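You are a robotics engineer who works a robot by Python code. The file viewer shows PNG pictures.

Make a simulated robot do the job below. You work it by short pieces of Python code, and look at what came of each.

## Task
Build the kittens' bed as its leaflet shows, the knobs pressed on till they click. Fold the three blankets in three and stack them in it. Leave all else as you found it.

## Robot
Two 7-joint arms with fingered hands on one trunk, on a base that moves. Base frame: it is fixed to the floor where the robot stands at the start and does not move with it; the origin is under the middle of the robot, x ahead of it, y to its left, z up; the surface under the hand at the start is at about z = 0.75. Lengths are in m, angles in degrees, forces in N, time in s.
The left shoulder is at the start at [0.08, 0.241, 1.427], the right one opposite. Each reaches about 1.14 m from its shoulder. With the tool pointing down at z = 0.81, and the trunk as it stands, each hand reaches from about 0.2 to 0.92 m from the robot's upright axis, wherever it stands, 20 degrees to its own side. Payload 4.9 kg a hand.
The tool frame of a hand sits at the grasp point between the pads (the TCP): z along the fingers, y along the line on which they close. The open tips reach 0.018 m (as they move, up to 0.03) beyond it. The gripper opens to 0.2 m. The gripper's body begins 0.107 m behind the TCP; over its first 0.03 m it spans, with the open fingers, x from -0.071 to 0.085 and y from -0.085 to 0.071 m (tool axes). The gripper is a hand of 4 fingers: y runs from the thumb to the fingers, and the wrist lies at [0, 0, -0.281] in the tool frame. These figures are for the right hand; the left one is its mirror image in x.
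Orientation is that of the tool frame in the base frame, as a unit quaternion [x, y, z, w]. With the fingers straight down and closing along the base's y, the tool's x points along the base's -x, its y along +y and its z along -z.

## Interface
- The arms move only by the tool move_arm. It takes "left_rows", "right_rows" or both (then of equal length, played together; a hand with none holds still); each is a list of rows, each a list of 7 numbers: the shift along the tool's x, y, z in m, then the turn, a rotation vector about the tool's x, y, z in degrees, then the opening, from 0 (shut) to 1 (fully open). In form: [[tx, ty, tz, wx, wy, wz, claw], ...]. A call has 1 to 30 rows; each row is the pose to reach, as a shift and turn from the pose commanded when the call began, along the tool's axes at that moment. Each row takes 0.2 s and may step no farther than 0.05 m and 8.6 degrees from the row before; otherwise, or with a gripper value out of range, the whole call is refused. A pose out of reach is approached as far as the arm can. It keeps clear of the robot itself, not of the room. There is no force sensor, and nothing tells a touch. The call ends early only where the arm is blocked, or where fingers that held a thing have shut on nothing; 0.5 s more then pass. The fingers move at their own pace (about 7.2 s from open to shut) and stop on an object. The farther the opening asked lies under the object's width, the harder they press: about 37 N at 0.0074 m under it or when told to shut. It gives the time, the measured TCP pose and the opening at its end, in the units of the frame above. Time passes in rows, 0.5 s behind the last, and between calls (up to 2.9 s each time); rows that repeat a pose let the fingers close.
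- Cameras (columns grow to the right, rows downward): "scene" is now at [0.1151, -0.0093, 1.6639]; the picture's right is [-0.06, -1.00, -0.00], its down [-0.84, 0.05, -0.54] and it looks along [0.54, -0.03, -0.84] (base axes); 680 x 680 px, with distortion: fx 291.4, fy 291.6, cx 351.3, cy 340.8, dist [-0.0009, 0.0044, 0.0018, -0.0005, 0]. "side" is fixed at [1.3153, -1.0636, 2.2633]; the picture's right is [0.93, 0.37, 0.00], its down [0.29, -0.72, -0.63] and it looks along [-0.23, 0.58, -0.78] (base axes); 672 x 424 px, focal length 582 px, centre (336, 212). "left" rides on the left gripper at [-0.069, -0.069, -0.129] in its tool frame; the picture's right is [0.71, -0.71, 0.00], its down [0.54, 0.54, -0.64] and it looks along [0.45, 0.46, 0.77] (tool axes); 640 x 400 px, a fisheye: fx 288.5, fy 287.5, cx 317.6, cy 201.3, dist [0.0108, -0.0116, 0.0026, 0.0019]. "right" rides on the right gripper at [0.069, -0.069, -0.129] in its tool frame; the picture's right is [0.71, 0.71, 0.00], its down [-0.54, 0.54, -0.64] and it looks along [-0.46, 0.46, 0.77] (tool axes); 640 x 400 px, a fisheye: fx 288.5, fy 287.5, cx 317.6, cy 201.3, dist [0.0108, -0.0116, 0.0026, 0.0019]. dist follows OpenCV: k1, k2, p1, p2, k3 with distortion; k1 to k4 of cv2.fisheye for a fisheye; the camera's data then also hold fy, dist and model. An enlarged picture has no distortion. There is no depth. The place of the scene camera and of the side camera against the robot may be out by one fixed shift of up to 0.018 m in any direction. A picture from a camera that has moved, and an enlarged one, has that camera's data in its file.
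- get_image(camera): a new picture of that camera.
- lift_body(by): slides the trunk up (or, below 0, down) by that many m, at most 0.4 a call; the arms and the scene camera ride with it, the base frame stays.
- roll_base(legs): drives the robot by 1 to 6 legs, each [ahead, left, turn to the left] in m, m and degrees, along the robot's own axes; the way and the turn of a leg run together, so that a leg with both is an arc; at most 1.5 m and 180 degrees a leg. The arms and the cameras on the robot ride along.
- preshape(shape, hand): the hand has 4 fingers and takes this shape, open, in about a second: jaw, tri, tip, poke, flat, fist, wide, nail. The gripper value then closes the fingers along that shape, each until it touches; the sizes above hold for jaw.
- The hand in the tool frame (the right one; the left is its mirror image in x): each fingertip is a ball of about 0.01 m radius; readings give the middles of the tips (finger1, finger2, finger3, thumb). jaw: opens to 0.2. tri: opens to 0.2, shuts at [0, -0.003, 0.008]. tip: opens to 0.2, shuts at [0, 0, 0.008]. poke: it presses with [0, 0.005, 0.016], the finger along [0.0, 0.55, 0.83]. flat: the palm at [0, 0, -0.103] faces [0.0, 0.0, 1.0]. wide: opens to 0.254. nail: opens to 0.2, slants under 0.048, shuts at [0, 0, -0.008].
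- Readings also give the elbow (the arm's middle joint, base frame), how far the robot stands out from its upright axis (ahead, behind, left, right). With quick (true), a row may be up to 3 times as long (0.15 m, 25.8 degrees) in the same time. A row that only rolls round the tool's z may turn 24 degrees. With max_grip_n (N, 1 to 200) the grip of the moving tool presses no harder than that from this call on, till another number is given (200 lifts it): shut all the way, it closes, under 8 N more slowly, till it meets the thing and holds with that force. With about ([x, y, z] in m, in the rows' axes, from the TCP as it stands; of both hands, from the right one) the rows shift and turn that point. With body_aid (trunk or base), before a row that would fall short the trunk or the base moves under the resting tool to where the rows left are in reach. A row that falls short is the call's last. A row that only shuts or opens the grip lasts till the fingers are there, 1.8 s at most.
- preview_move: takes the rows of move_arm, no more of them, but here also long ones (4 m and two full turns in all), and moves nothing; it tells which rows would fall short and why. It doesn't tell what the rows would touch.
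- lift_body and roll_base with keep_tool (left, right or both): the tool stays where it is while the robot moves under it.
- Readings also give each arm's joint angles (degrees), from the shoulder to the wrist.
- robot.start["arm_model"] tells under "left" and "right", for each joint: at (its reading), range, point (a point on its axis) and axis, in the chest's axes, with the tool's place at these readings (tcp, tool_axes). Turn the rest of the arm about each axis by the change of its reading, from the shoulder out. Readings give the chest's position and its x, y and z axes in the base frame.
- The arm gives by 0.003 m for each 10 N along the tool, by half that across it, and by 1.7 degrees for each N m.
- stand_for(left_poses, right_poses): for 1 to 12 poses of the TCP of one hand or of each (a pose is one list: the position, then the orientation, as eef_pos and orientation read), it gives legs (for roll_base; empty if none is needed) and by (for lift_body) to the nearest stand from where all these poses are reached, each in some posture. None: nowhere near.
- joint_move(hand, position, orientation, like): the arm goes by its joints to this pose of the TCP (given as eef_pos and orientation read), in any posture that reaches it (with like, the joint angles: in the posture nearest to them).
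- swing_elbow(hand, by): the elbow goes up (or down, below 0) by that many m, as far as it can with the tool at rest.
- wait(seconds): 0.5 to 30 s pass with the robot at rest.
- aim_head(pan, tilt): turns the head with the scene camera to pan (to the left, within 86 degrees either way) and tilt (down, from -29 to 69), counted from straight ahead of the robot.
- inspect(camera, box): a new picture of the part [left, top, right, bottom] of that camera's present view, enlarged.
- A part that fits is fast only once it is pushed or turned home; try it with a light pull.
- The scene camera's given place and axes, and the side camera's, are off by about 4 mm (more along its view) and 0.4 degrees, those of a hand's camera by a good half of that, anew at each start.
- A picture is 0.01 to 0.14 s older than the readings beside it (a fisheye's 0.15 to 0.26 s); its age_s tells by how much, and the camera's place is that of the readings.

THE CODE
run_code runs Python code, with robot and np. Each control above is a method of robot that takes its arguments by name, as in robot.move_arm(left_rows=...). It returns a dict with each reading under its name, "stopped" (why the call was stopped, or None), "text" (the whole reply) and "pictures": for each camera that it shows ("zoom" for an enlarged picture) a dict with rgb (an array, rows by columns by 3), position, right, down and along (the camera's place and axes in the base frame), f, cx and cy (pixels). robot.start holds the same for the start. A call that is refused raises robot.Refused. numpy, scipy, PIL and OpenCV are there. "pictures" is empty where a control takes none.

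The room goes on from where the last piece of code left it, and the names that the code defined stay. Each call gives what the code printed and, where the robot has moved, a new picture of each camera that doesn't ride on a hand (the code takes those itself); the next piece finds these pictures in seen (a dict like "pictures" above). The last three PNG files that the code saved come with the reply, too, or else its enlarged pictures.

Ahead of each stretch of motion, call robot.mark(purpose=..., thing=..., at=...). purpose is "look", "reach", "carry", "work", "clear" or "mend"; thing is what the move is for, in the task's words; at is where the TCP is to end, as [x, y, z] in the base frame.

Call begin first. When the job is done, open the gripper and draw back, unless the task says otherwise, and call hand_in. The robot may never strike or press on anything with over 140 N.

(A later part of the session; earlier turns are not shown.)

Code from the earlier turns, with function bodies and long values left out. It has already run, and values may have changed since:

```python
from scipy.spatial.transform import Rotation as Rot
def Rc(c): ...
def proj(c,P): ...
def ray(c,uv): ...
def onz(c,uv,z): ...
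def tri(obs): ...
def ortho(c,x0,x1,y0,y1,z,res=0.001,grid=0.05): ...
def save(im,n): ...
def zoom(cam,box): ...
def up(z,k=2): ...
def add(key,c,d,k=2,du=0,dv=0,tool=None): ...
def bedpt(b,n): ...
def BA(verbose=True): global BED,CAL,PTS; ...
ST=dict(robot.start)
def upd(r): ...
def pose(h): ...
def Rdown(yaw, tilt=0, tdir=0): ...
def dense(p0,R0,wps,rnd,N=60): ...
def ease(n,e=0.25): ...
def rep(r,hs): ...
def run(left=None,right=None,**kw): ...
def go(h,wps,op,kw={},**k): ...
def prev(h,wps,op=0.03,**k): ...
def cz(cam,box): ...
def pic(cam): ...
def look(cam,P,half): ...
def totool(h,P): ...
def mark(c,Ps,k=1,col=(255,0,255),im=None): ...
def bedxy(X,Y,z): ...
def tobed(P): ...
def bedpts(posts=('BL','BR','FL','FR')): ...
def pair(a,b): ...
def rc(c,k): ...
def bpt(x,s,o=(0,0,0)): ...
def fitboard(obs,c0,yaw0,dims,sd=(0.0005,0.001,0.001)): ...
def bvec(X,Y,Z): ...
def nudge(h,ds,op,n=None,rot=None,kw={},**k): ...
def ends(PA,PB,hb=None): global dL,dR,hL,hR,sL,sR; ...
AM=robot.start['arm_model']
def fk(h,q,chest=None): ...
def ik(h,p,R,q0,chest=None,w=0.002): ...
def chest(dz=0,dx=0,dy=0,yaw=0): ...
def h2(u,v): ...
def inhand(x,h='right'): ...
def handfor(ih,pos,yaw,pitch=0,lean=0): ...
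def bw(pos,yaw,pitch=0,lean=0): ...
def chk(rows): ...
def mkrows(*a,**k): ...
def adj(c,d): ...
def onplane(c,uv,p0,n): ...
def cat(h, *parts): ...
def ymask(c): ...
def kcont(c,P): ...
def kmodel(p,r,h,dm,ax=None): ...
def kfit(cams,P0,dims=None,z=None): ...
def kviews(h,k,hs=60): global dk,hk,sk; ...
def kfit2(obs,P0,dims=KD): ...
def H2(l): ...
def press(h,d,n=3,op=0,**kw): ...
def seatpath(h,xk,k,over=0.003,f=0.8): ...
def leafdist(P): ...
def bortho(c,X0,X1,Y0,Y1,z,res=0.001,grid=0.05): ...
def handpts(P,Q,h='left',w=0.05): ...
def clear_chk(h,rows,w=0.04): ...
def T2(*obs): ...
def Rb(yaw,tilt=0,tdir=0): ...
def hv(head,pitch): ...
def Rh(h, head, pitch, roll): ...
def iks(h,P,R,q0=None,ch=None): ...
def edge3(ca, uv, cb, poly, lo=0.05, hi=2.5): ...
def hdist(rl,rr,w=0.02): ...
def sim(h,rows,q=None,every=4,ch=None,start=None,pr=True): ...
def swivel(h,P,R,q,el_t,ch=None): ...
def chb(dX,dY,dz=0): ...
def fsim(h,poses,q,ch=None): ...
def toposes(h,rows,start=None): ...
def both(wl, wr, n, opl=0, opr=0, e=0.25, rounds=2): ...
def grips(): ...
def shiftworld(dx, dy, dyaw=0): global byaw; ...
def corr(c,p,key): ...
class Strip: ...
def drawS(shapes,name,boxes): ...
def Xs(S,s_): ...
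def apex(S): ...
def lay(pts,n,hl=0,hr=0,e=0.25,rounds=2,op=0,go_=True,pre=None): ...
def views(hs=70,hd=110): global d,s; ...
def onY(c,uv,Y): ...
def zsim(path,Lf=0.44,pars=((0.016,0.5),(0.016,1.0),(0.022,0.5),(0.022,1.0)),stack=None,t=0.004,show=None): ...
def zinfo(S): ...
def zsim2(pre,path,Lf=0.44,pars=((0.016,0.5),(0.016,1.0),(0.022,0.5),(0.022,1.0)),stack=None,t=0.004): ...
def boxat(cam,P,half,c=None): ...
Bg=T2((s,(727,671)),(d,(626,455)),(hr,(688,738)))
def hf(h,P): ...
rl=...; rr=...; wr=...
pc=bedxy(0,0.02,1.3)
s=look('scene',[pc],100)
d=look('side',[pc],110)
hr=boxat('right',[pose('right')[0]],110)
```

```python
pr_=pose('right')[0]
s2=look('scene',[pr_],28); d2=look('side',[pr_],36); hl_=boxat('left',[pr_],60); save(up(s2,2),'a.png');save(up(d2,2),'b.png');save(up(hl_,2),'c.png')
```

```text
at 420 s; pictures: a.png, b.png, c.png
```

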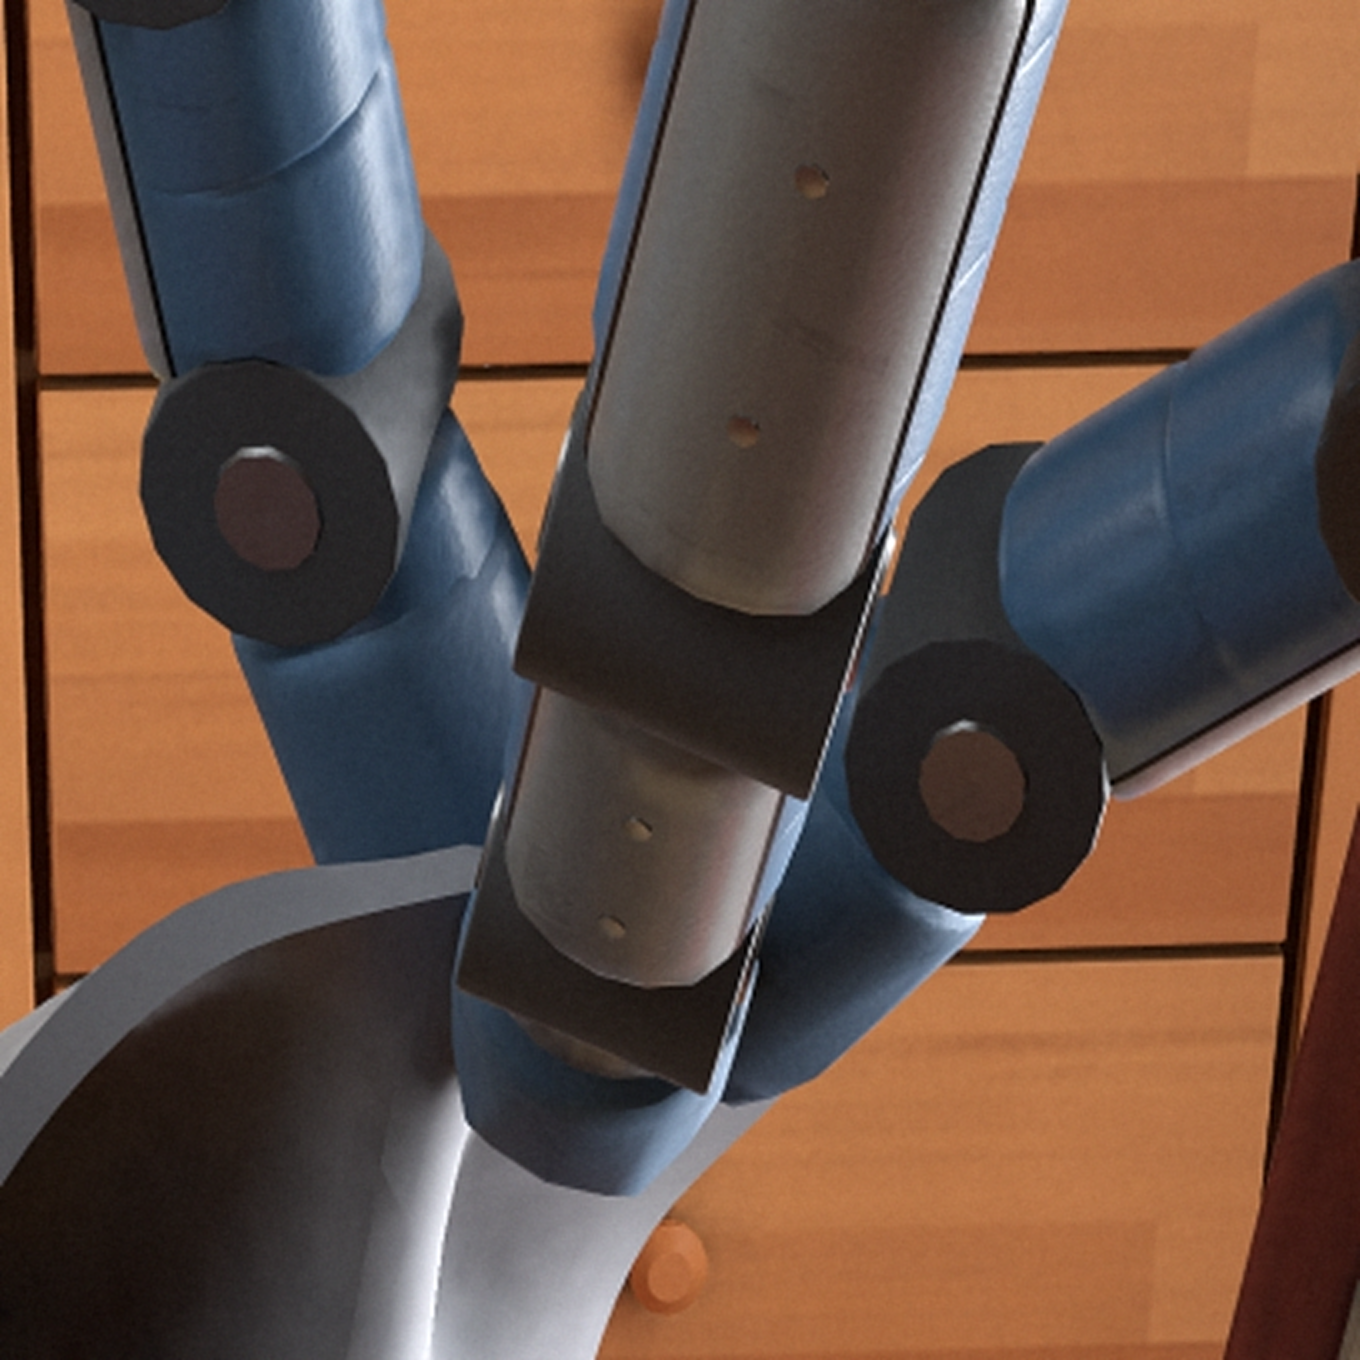

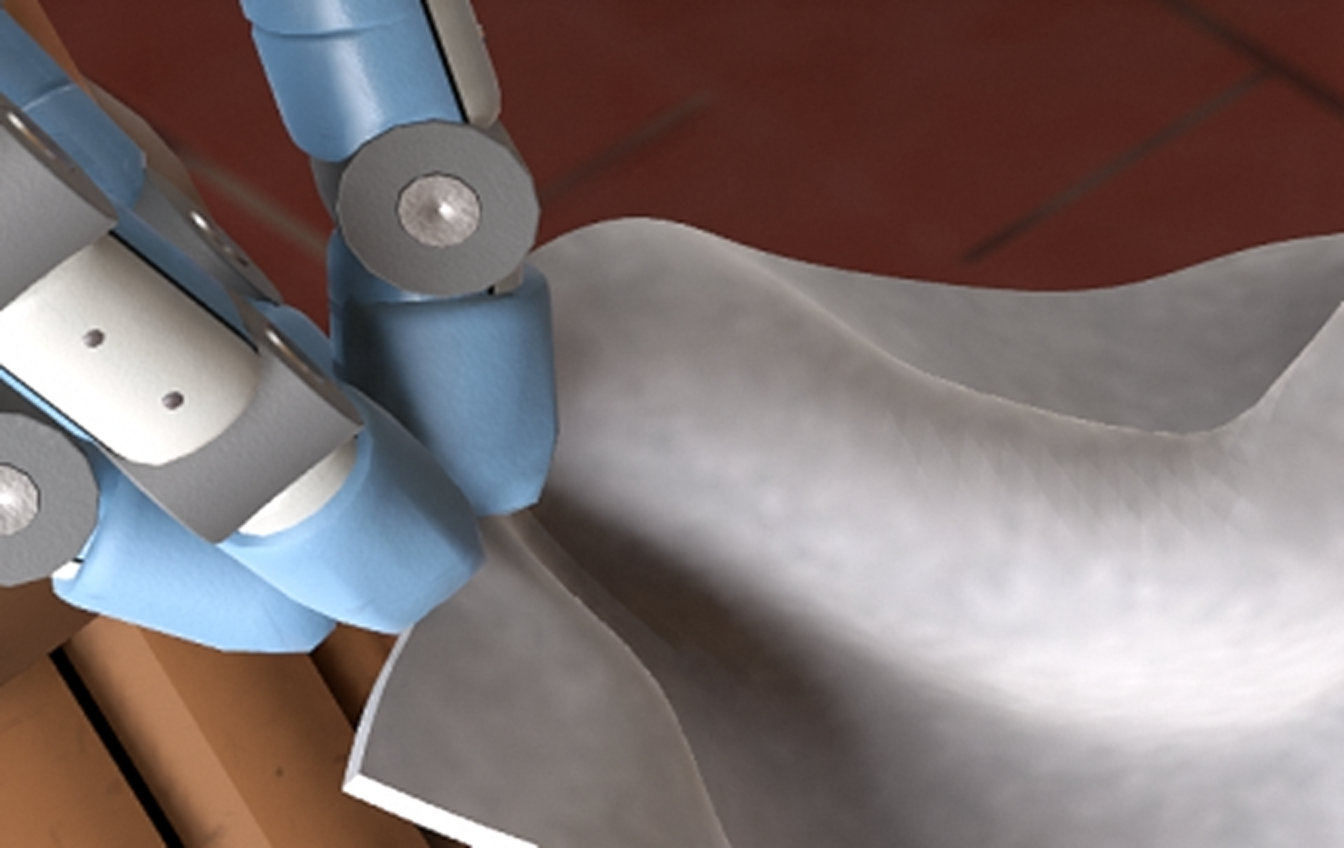

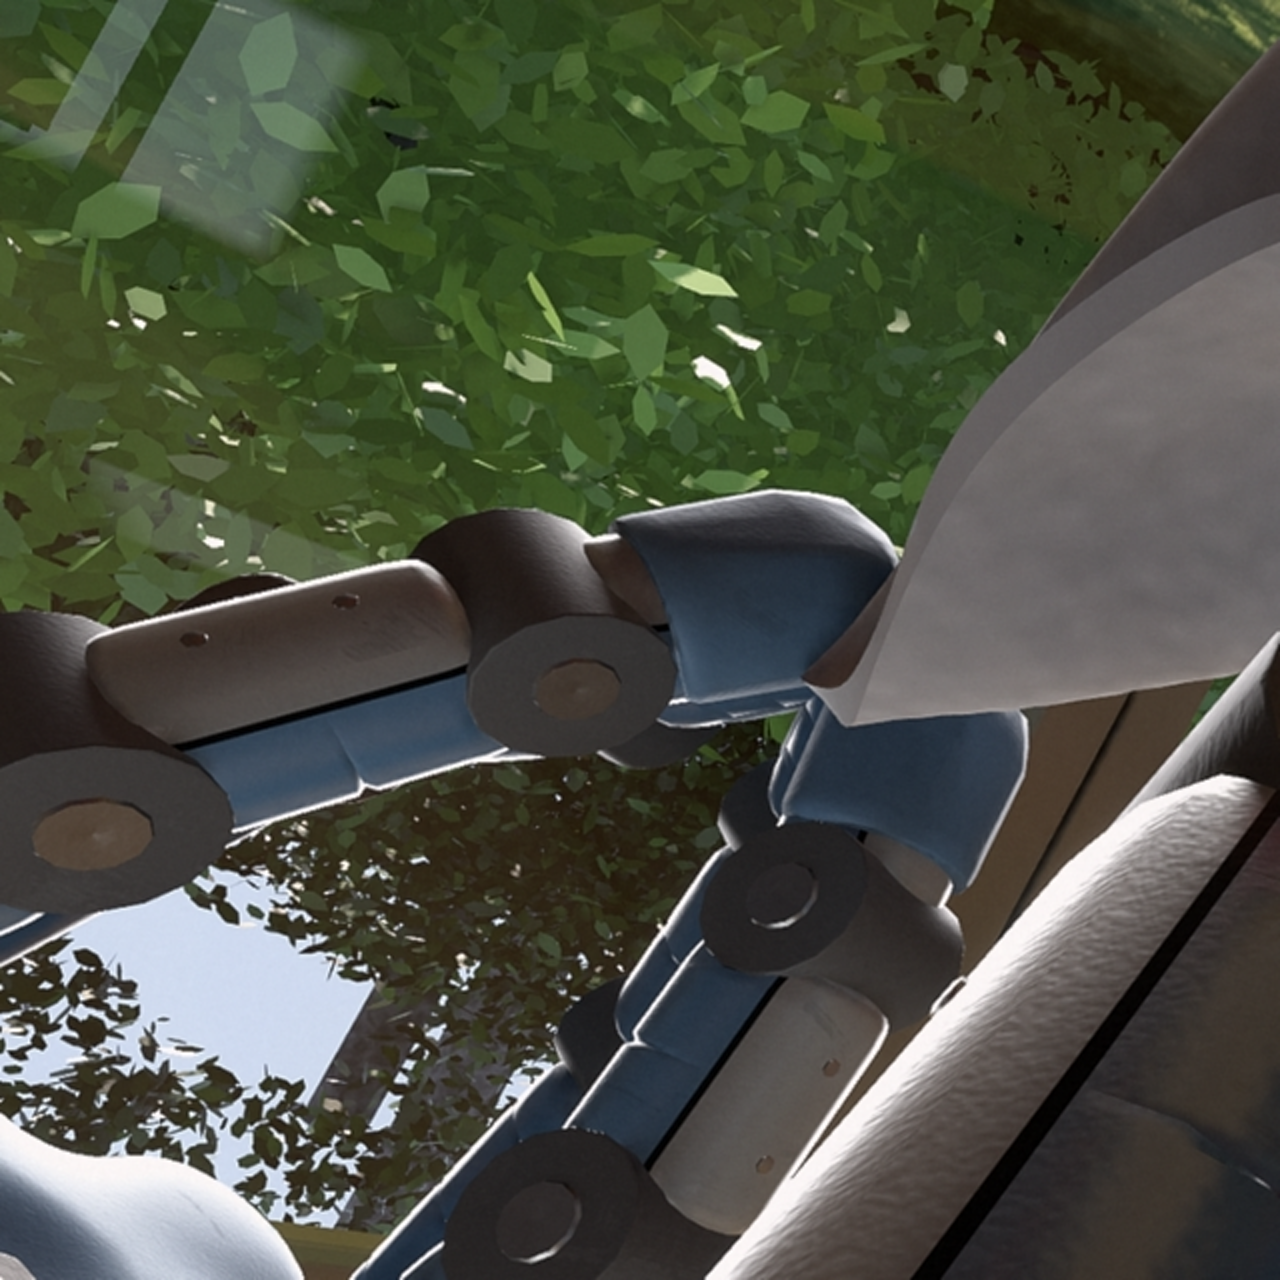

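```python
wps=[(bedxy(-0.005,0.06,1.345),Rh('left',-60,-28,130)),(bedxy(-0.005,0.02,1.305),Rh('left',-65,-22,115))]
rows=mkrows('left',wps,0,n=10,rnd=0.02);chk(rows)
Q,E=fsim('left',toposes('left',rows),ST['left_joint angles']);print(E,Q[-1].round())
hdist(rows,[[0]*7]*len(rows))
robot.mark(purpose='carry',thing='gray blanket',at=[float(x) for x in wps[-1][0]])
r=run(left=rows)
s2=look('scene',[pr_-[0,0,0.12]],80); d2=look('side',[pr_],36); save(up(s2,2),'a.png');save(up(d2,2),'b.png')
```

```text
step 0.019 4.0
5.204715355877569e-07 [ 49.  66. -74. 107.  89. -45.   1.]
hands gap 0.102 tcp dist 0.171 0.18 0.18
t 423.3 stopped None
left [ 0.4226 -0.3867  1.3047] yaw -125.80 z [ 0.161 -0.915 -0.371] w 0.0053 J [50.0, 66.1, -74.1, 108.2, 88.6, -45.0, 1.6] el [0.179, 0.213, 1.275]
at 424 s; pictures: scene, side, a.png, b.png
```

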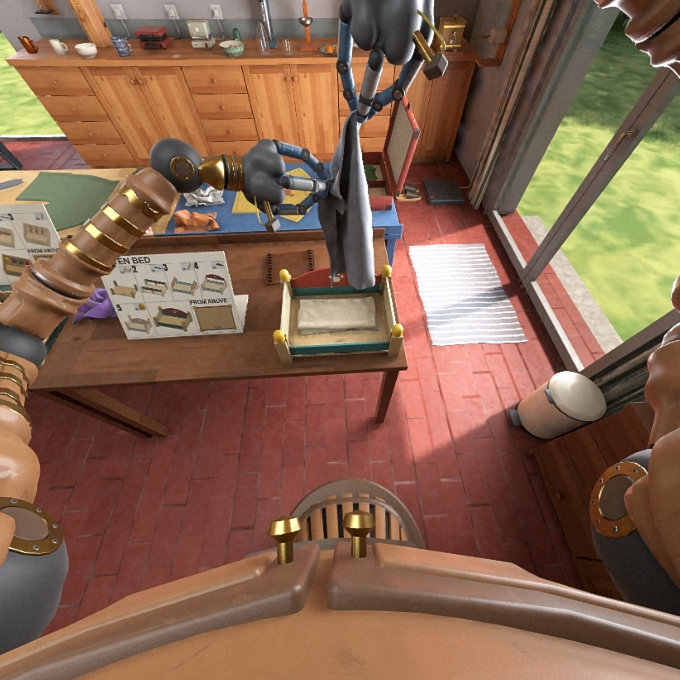

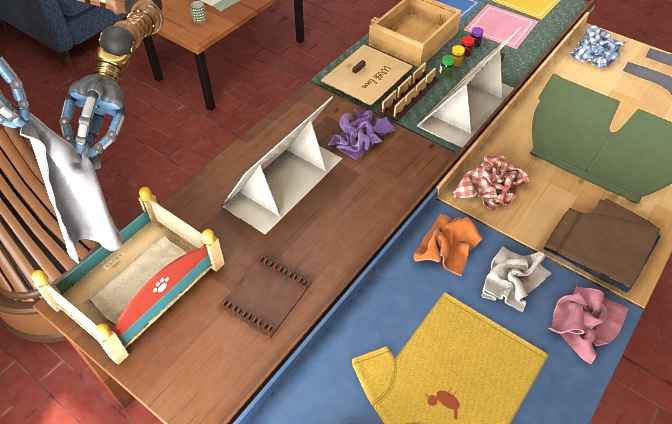

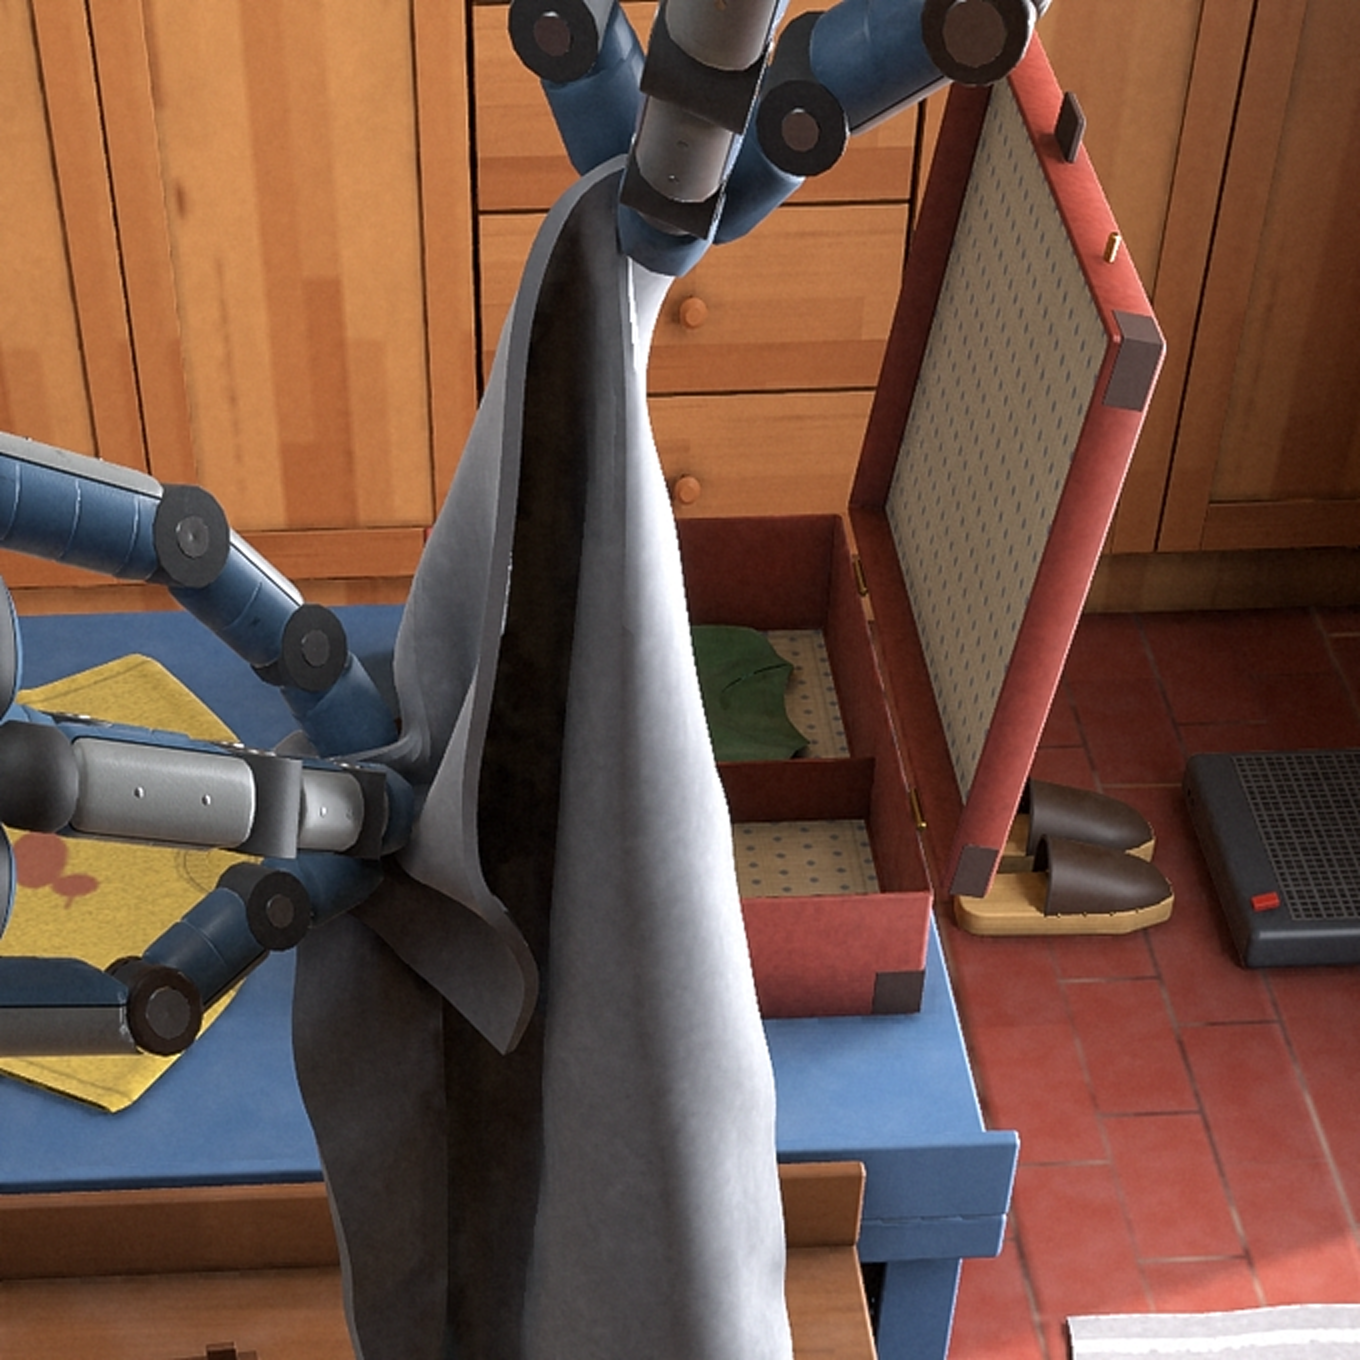

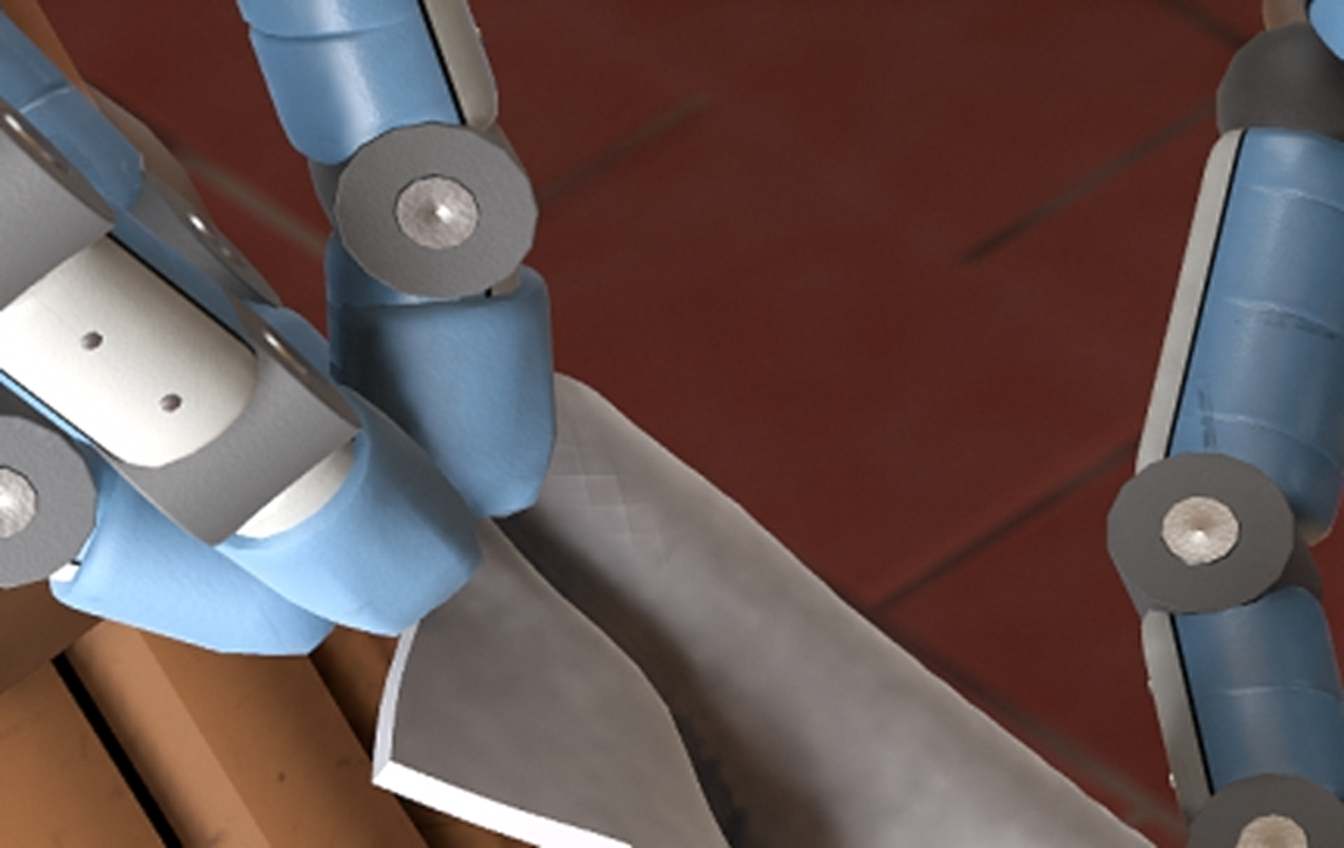

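```python
p,R=pose('left')
RLg=Rh('left',-62,-10,92);PLg=bedxy(-0.07,0.115,1.28)
robot.mark(purpose='clear',thing='gray blanket',at=[float(x) for x in PLg])
rows=[[0,0,0,0,0,0,0.15]]+mkrows('left',[(p-0.05*R.apply([0,0,1]),R),(PLg,RLg)],lambda s_:0.035+0.025*s_,n=10,rnd=0.02);chk(rows)
Q,E=fsim('left',toposes('left',rows),ST['left_joint angles']);print(E,Q[-1].round())
r=run(left=rows)
pc=pr_-[0,0,0.2]
s=look('scene',[pc],80); d=look('side',[pc],90); hl_=boxat('left',[pc],110); save(up(s,2),'a.png');save(up(d,2),'b.png');save(up(hl_,2),'c.png')
```

```text
step 0.021 4.8
1.121467160207069e-06 [ 69.  51. -78. 118.  95. -43.   9.]
t 427.5 stopped None
left [ 0.3845 -0.2771  1.2795] yaw -88.16 z [ 0.211 -0.962 -0.175] w 0.0596 J [69.3, 51.2, -78.0, 117.9, 95.8, -43.6, 8.9] el [0.057, 0.272, 1.171]
at 429 s; pictures: scene, side, a.png, b.png, c.png
```

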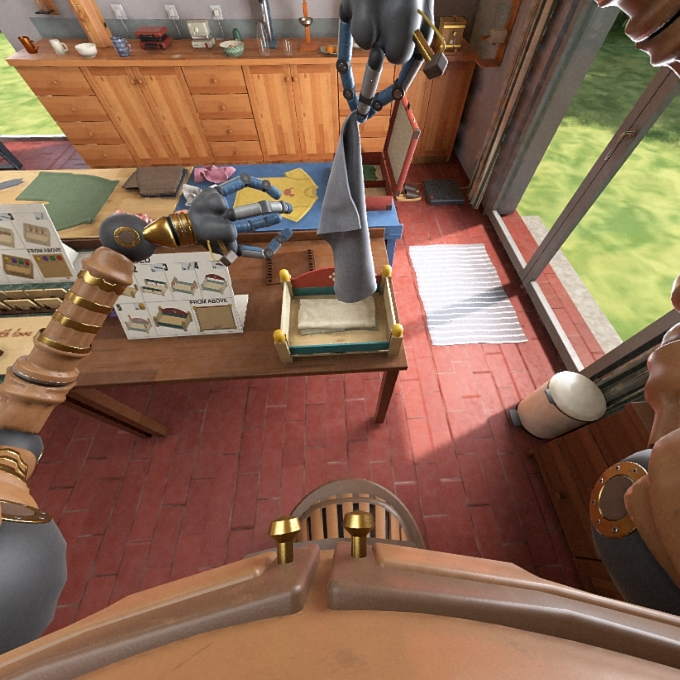

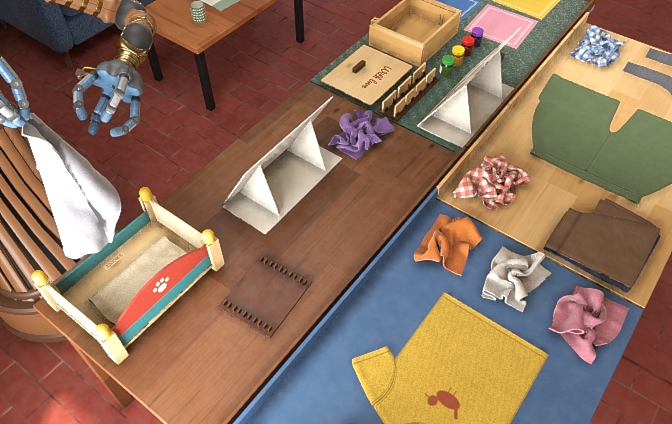

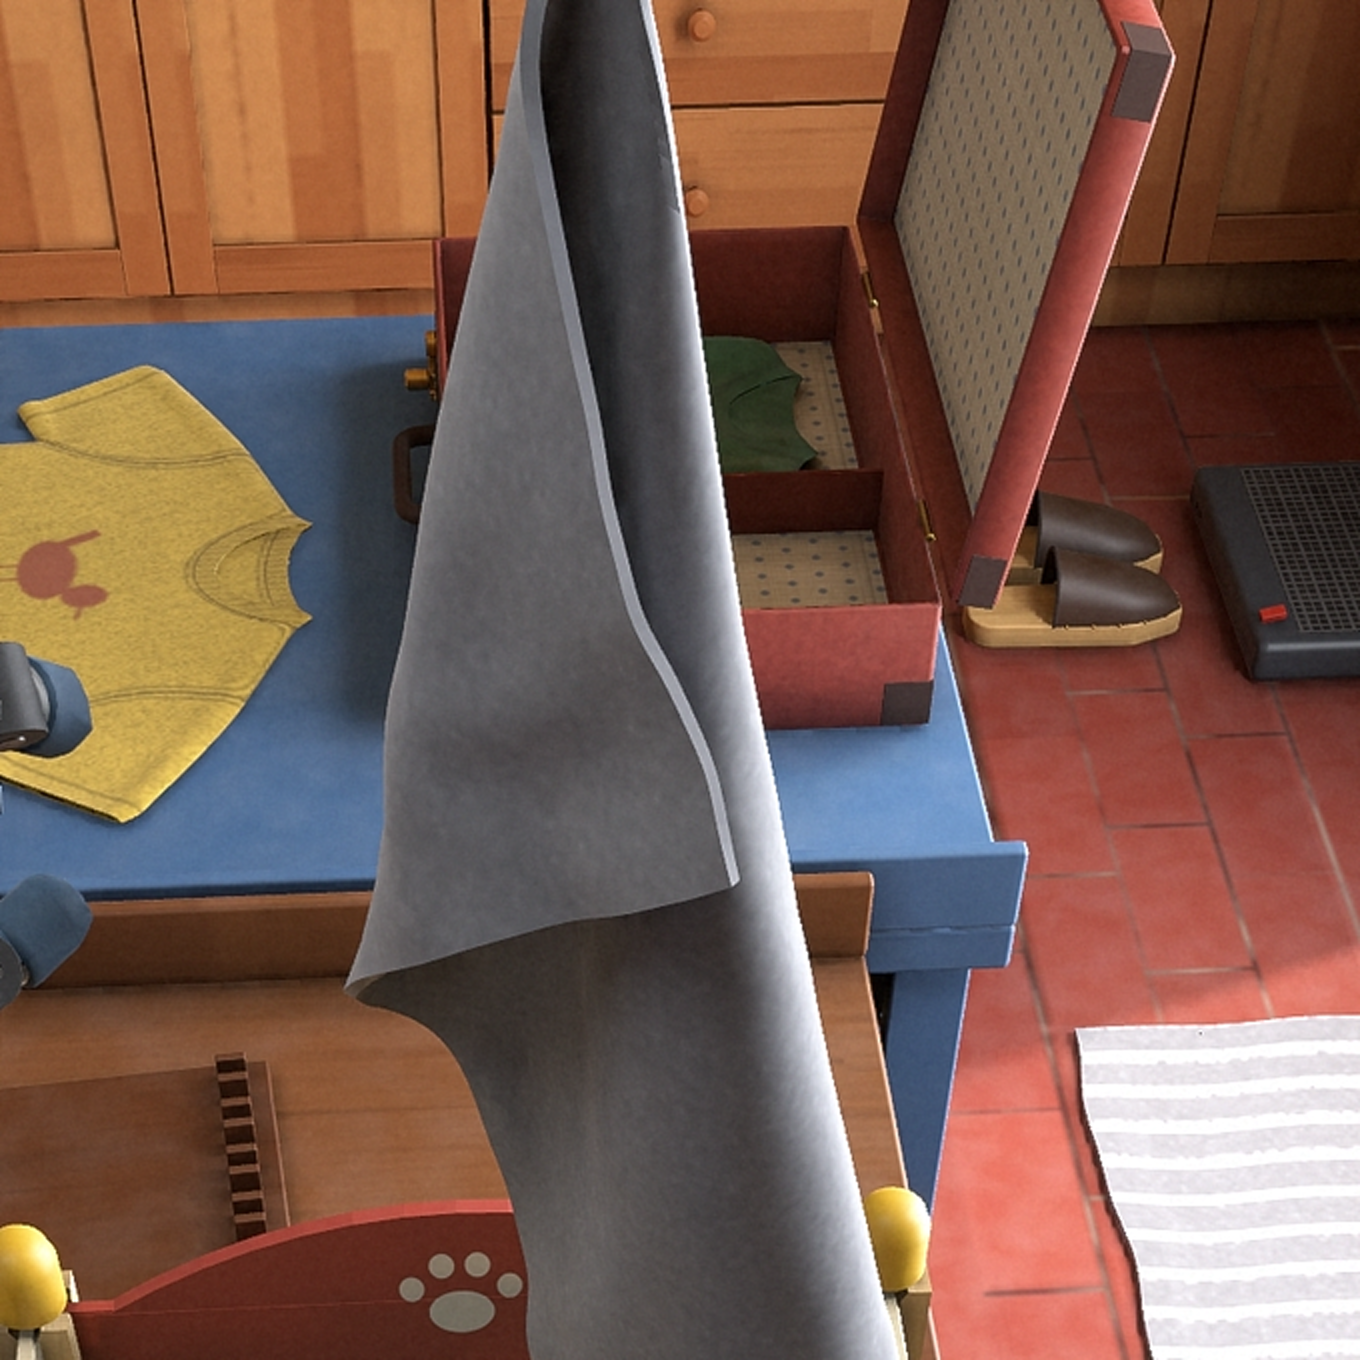

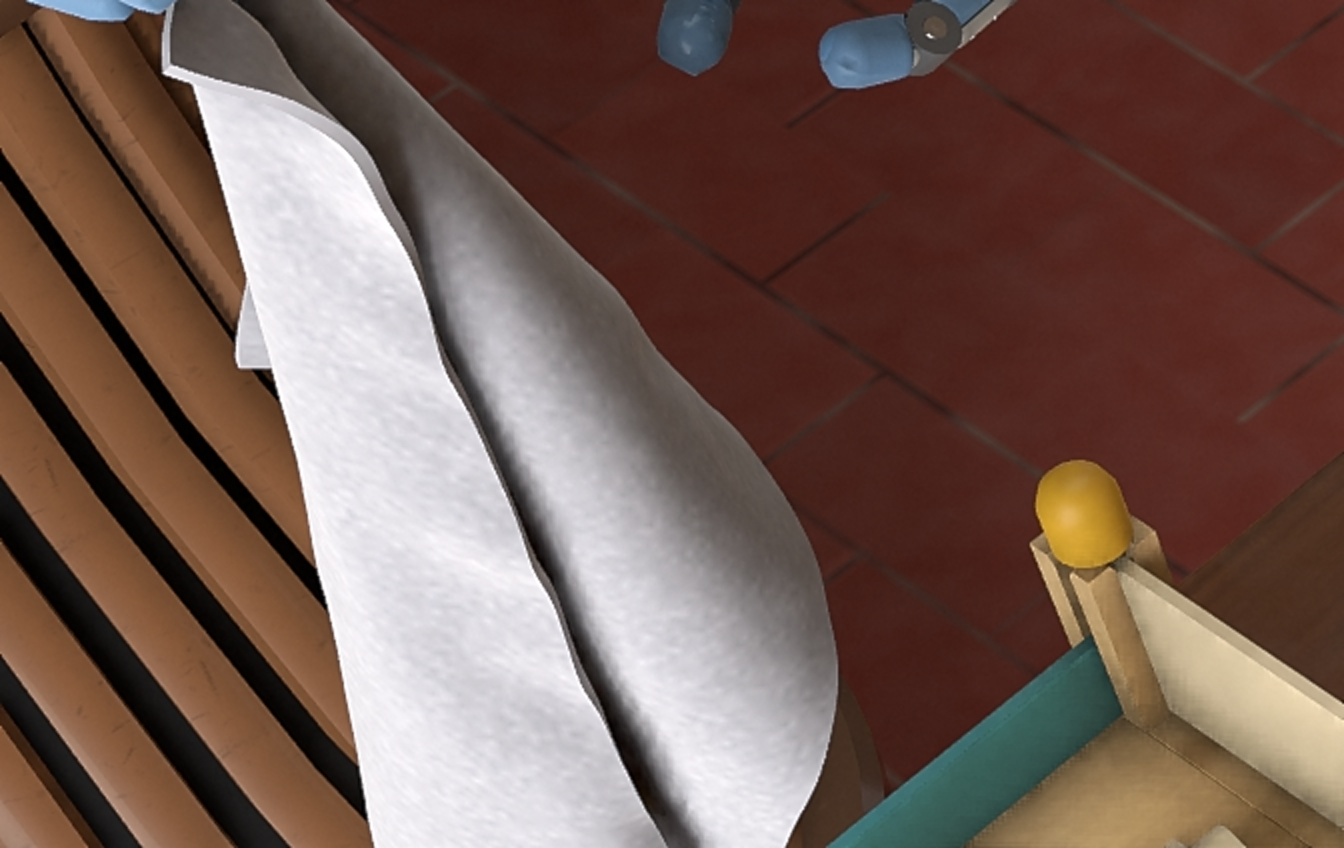

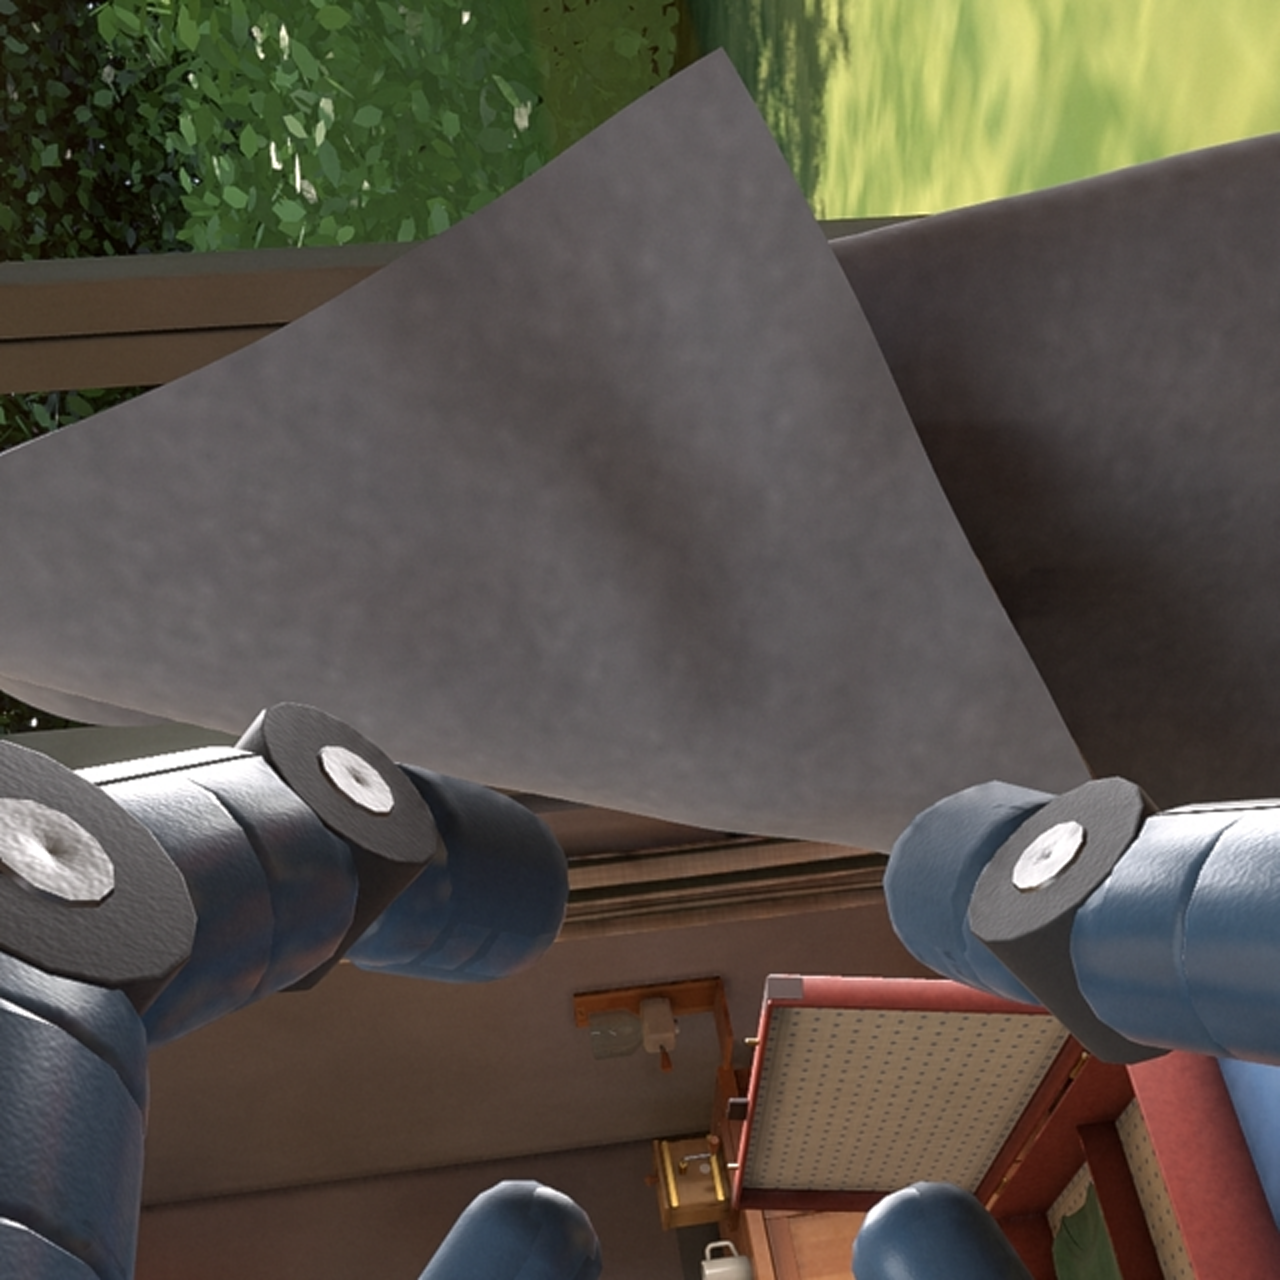

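```python
s=look('scene',[pc],80); d=look('side',[pc],90); hl_=boxat('left',[pc],110); save(up(s,2),'a.png');save(up(hl_,2),'c.png')
Ag=T2((s,(733,885)),(d,(238,366)),(hl_,(722,48)))
for uv in [(780,150),(832,243),(930,455)]:
    P_=edge3(hl_,uv,s,[(730,886),(640,910),(560,922),(450,950),(350,985)],0.1,0.6);v_=tobed(P_)[0]-tobed(Ag)[0];print('long',np.degrees(np.arctan2(v_[1],v_[0])).round(),np.degrees(np.arcsin(v_[2]/np.linalg.norm(v_))).round(),np.linalg.norm(v_).round(3))
for uv in [(600,130),(440,235),(250,345)]:
    P_=edge3(hl_,uv,s,[(731,885),(708,765),(670,690),(635,620),(605,500),(560,270)],0.1,0.6);v_=tobed(P_)[0]-tobed(Ag)[0];print('short',np.degrees(np.arctan2(v_[1],v_[0])).round(),np.degrees(np.arcsin(v_[2]/np.linalg.norm(v_))).round(),np.linalg.norm(v_).round(3))
P_=edge3(hl_,(1000,205),s,[(745,640),(790,850),(840,1100),(900,1360)],0.1,0.6)
P_=edge3(d,(290,450),s,[(745,640),(790,850),(840,1100),(900,1360)],1.0,2.5)
```

```text
[[-0.0872 -0.0807  1.2464]] [array([ -3., -13.]), array([7., 3.]), array([  7., -30.])]
[-0.066 -0.082  1.235] 28.1
long -2.0 -28.0 0.024
[-0.048 -0.084  1.223] 30.0
long -5.0 -31.0 0.046
[ 0.006 -0.089  1.19 ] 48.4
long -5.0 -31.0 0.109
[-0.074 -0.075  1.27 ] 0.7
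short 25.0 59.0 0.027
[-0.068 -0.059  1.3  ] 0.8
short 49.0 62.0 0.061
[-0.059 -0.048  1.334] 1.2
short 49.0 64.0 0.098
[-0.035 -0.114  1.177] 2.1
[-0.04  -0.095  1.253] 0.4
at 432 s; pictures: a.png, c.png
```

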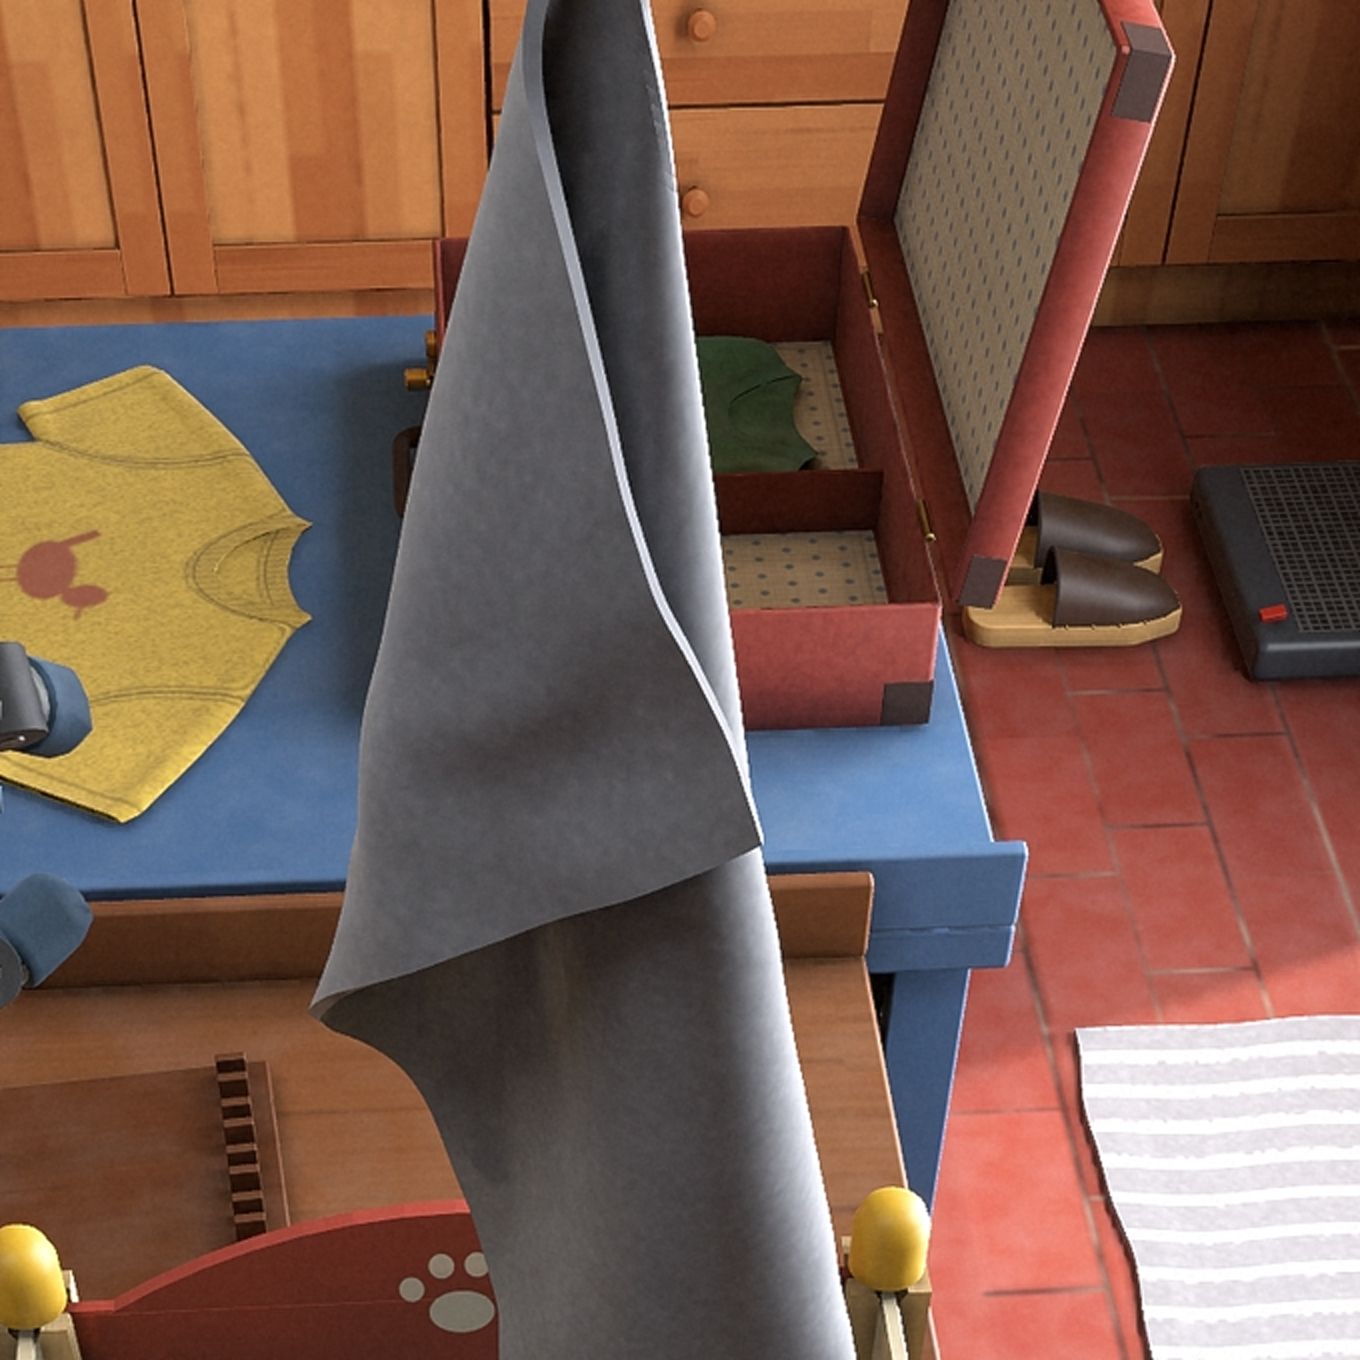

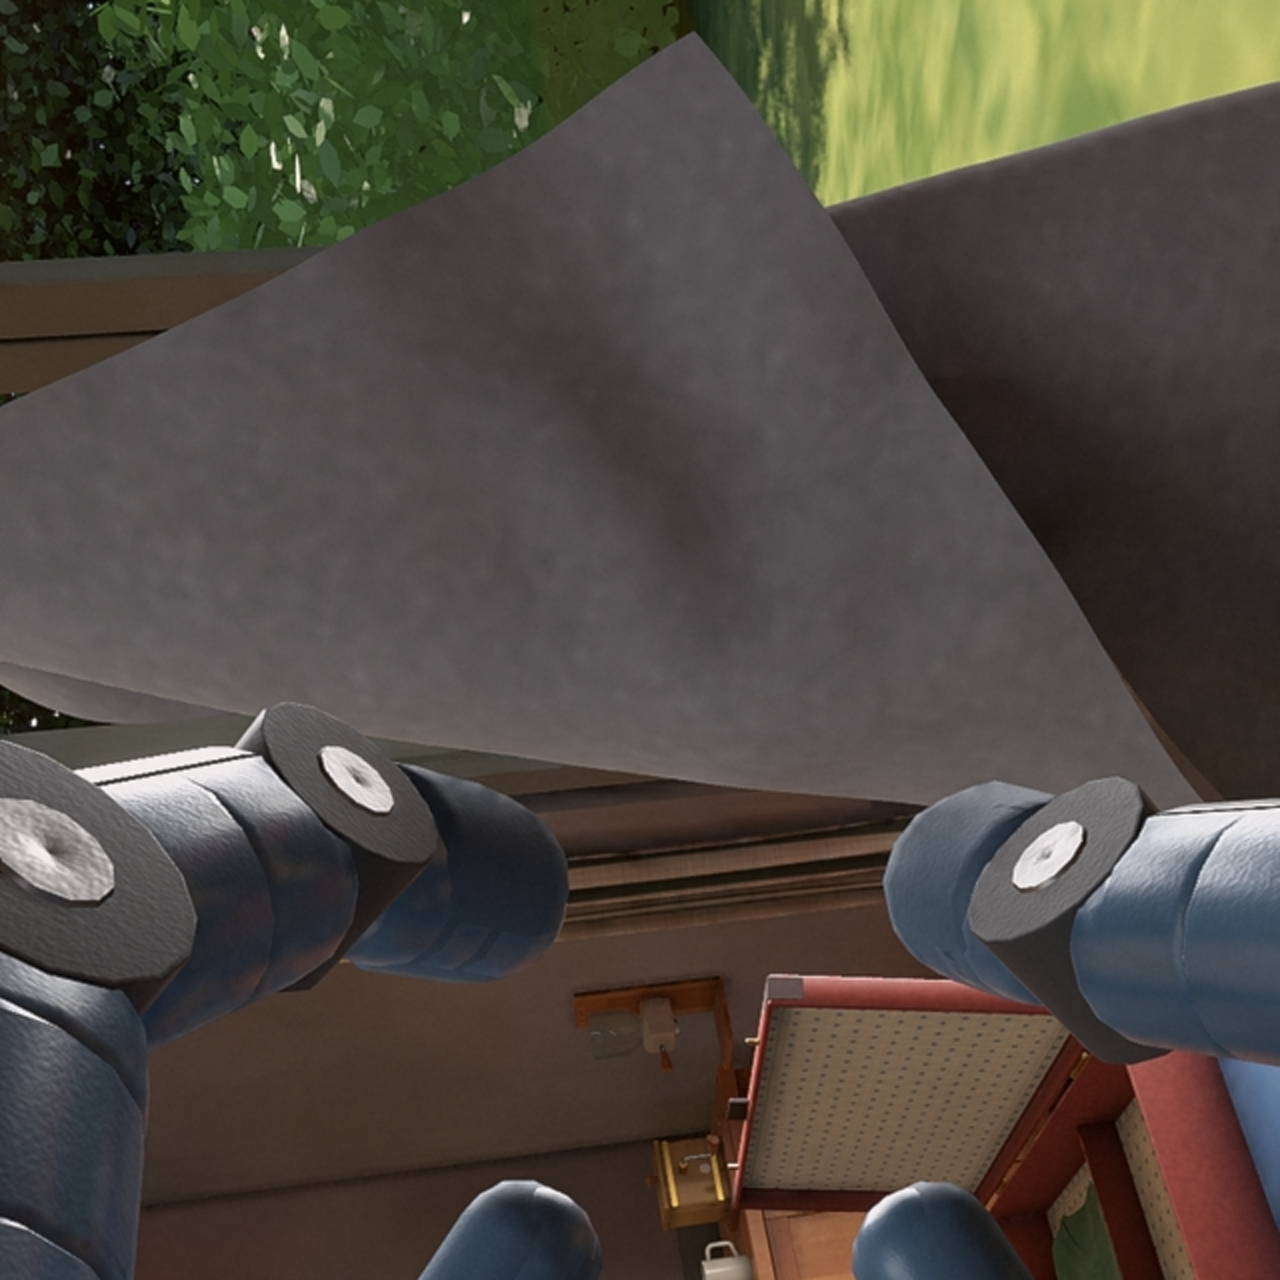

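```python
Ag=T2((s,(761,846)),(hl_,(695,32)))
def edges(A,c1,uvs,c2,poly,nm,lo=0.1,hi=0.6):
    out=[]
    for uv in uvs:
        P_=edge3(c1,uv,c2,poly,lo,hi);v_=tobed(P_)[0]-tobed(A)[0];print('  ',nm,'head',np.degrees(np.arctan2(v_[1],v_[0])).round(),'pitch',np.degrees(np.arcsin(v_[2]/np.linalg.norm(v_))).round(),np.linalg.norm(v_).round(3));out.append(P_)
    return out
El=edges(Ag,hl_,[(765,118),(832,212),(920,372),(1050,555)],s,[(761,846),(660,888),(560,920),(450,955),(320,1000)],'long')
Es=edges(Ag,hl_,[(580,115),(440,195),(250,290)],s,[(761,846),(730,740),(690,660),(660,600),(620,480),(570,270)],'short')
p,R=pose('right')
for rot in(-70,-90,-110):
  for (hh,pp) in ((30+rot,-65),):
    print(rot,end=' ');iks('right',bedxy(0.0,-0.03,1.47),Rot.from_euler('z',rot,degrees=True)*R)
for hd_ in(-30,-40,-50):
    print(hd_,end=' ');iks('left',bedxy(-0.04,0.05,1.27),Rh('left',hd_,-28,90))
```

```text
[[-0.0815 -0.0892  1.2504]] [array([-1., -2.]), array([ 1., -2.])]
[-0.071 -0.082  1.239] 0.5
   long head 35.0 pitch -44.0 0.017
[-0.059 -0.074  1.226] 0.4
   long head 34.0 pitch -42.0 0.036
[-0.019 -0.084  1.199] 0.0
   long head 5.0 pitch -40.0 0.081
[ 0.017 -0.066  1.163] 0.0
   long head 13.0 pitch -41.0 0.134
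[-0.073 -0.081  1.272] 1.1
   short head 44.0 pitch 63.0 0.025
[-0.069 -0.068  1.299] 0.5
   short head 59.0 pitch 63.0 0.054
[-0.064 -0.054  1.333] 0.5
   short head 64.0 pitch 64.0 0.091
-70 [  16.  111.  -79.   78.   84. -109.   55.] 0.0 el [-0.28 -0.31  1.61] wr [-0.09  0.04  1.73]
-90 [  10.  112.  -84.   69.   86. -115.   70.] 0.0 el [-0.28 -0.27  1.62] wr [-0.06  0.07  1.72]
-110 [   4.  117.  -97.   58.   97. -115.   83.] 0.0 el [-0.29 -0.22  1.64] wr [-0.02  0.09  1.72]
-30 [ 44.  46. -67. 129.  30. -76.  71.] 0.0 el [-0.43  0.45  1.14] wr [-0.25  0.17  1.4 ]
-40 [ 49.  50. -69. 126.  44. -68.  62.] 0.0 el [-0.43  0.49  1.17] wr [-0.23  0.21  1.4 ]
-50 [ 53.  56. -72. 121.  60. -59.  52.] 0.0 el [-0.43  0.52  1.2 ] wr [-0.2   0.24  1.4 ]
at 432 s; pictures: none, as the robot has not moved
```

```python
PRn=bedxy(0.0,-0.03,1.47);RRn=Rh('right',15,-74,250)
An=PRn+Rot.from_euler('z',-85,degrees=True).apply(Ag-p);print(tobed(An))
RLg=Rh('left',-42,-28,90);PLg=An-RLg.apply([0,0,0.085])+[0,0,0.015]
rl,rr=both([(PLg,RLg)],[(PRn,RRn)],16,0.055,0,e=0.33)
```

```text
[[-0.0228342   0.03011197  1.262     ]]
step 0.005 2.5
step 0.004 7.8
hands gap 0.125 tcp dist 0.204 0.263 0.204
left err 0.0 [ 65.  60. -78. 128.  65. -48.  51.] [ 58.  64. -74. 132.  54. -62.  70.]
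right err 0.0 [ 29. 106. -70.  89.  92. -95.  37.] [ 24. 108. -72.  81.  94. -98.  69.]
at 432 s; pictures: none, as the robot has not moved
```

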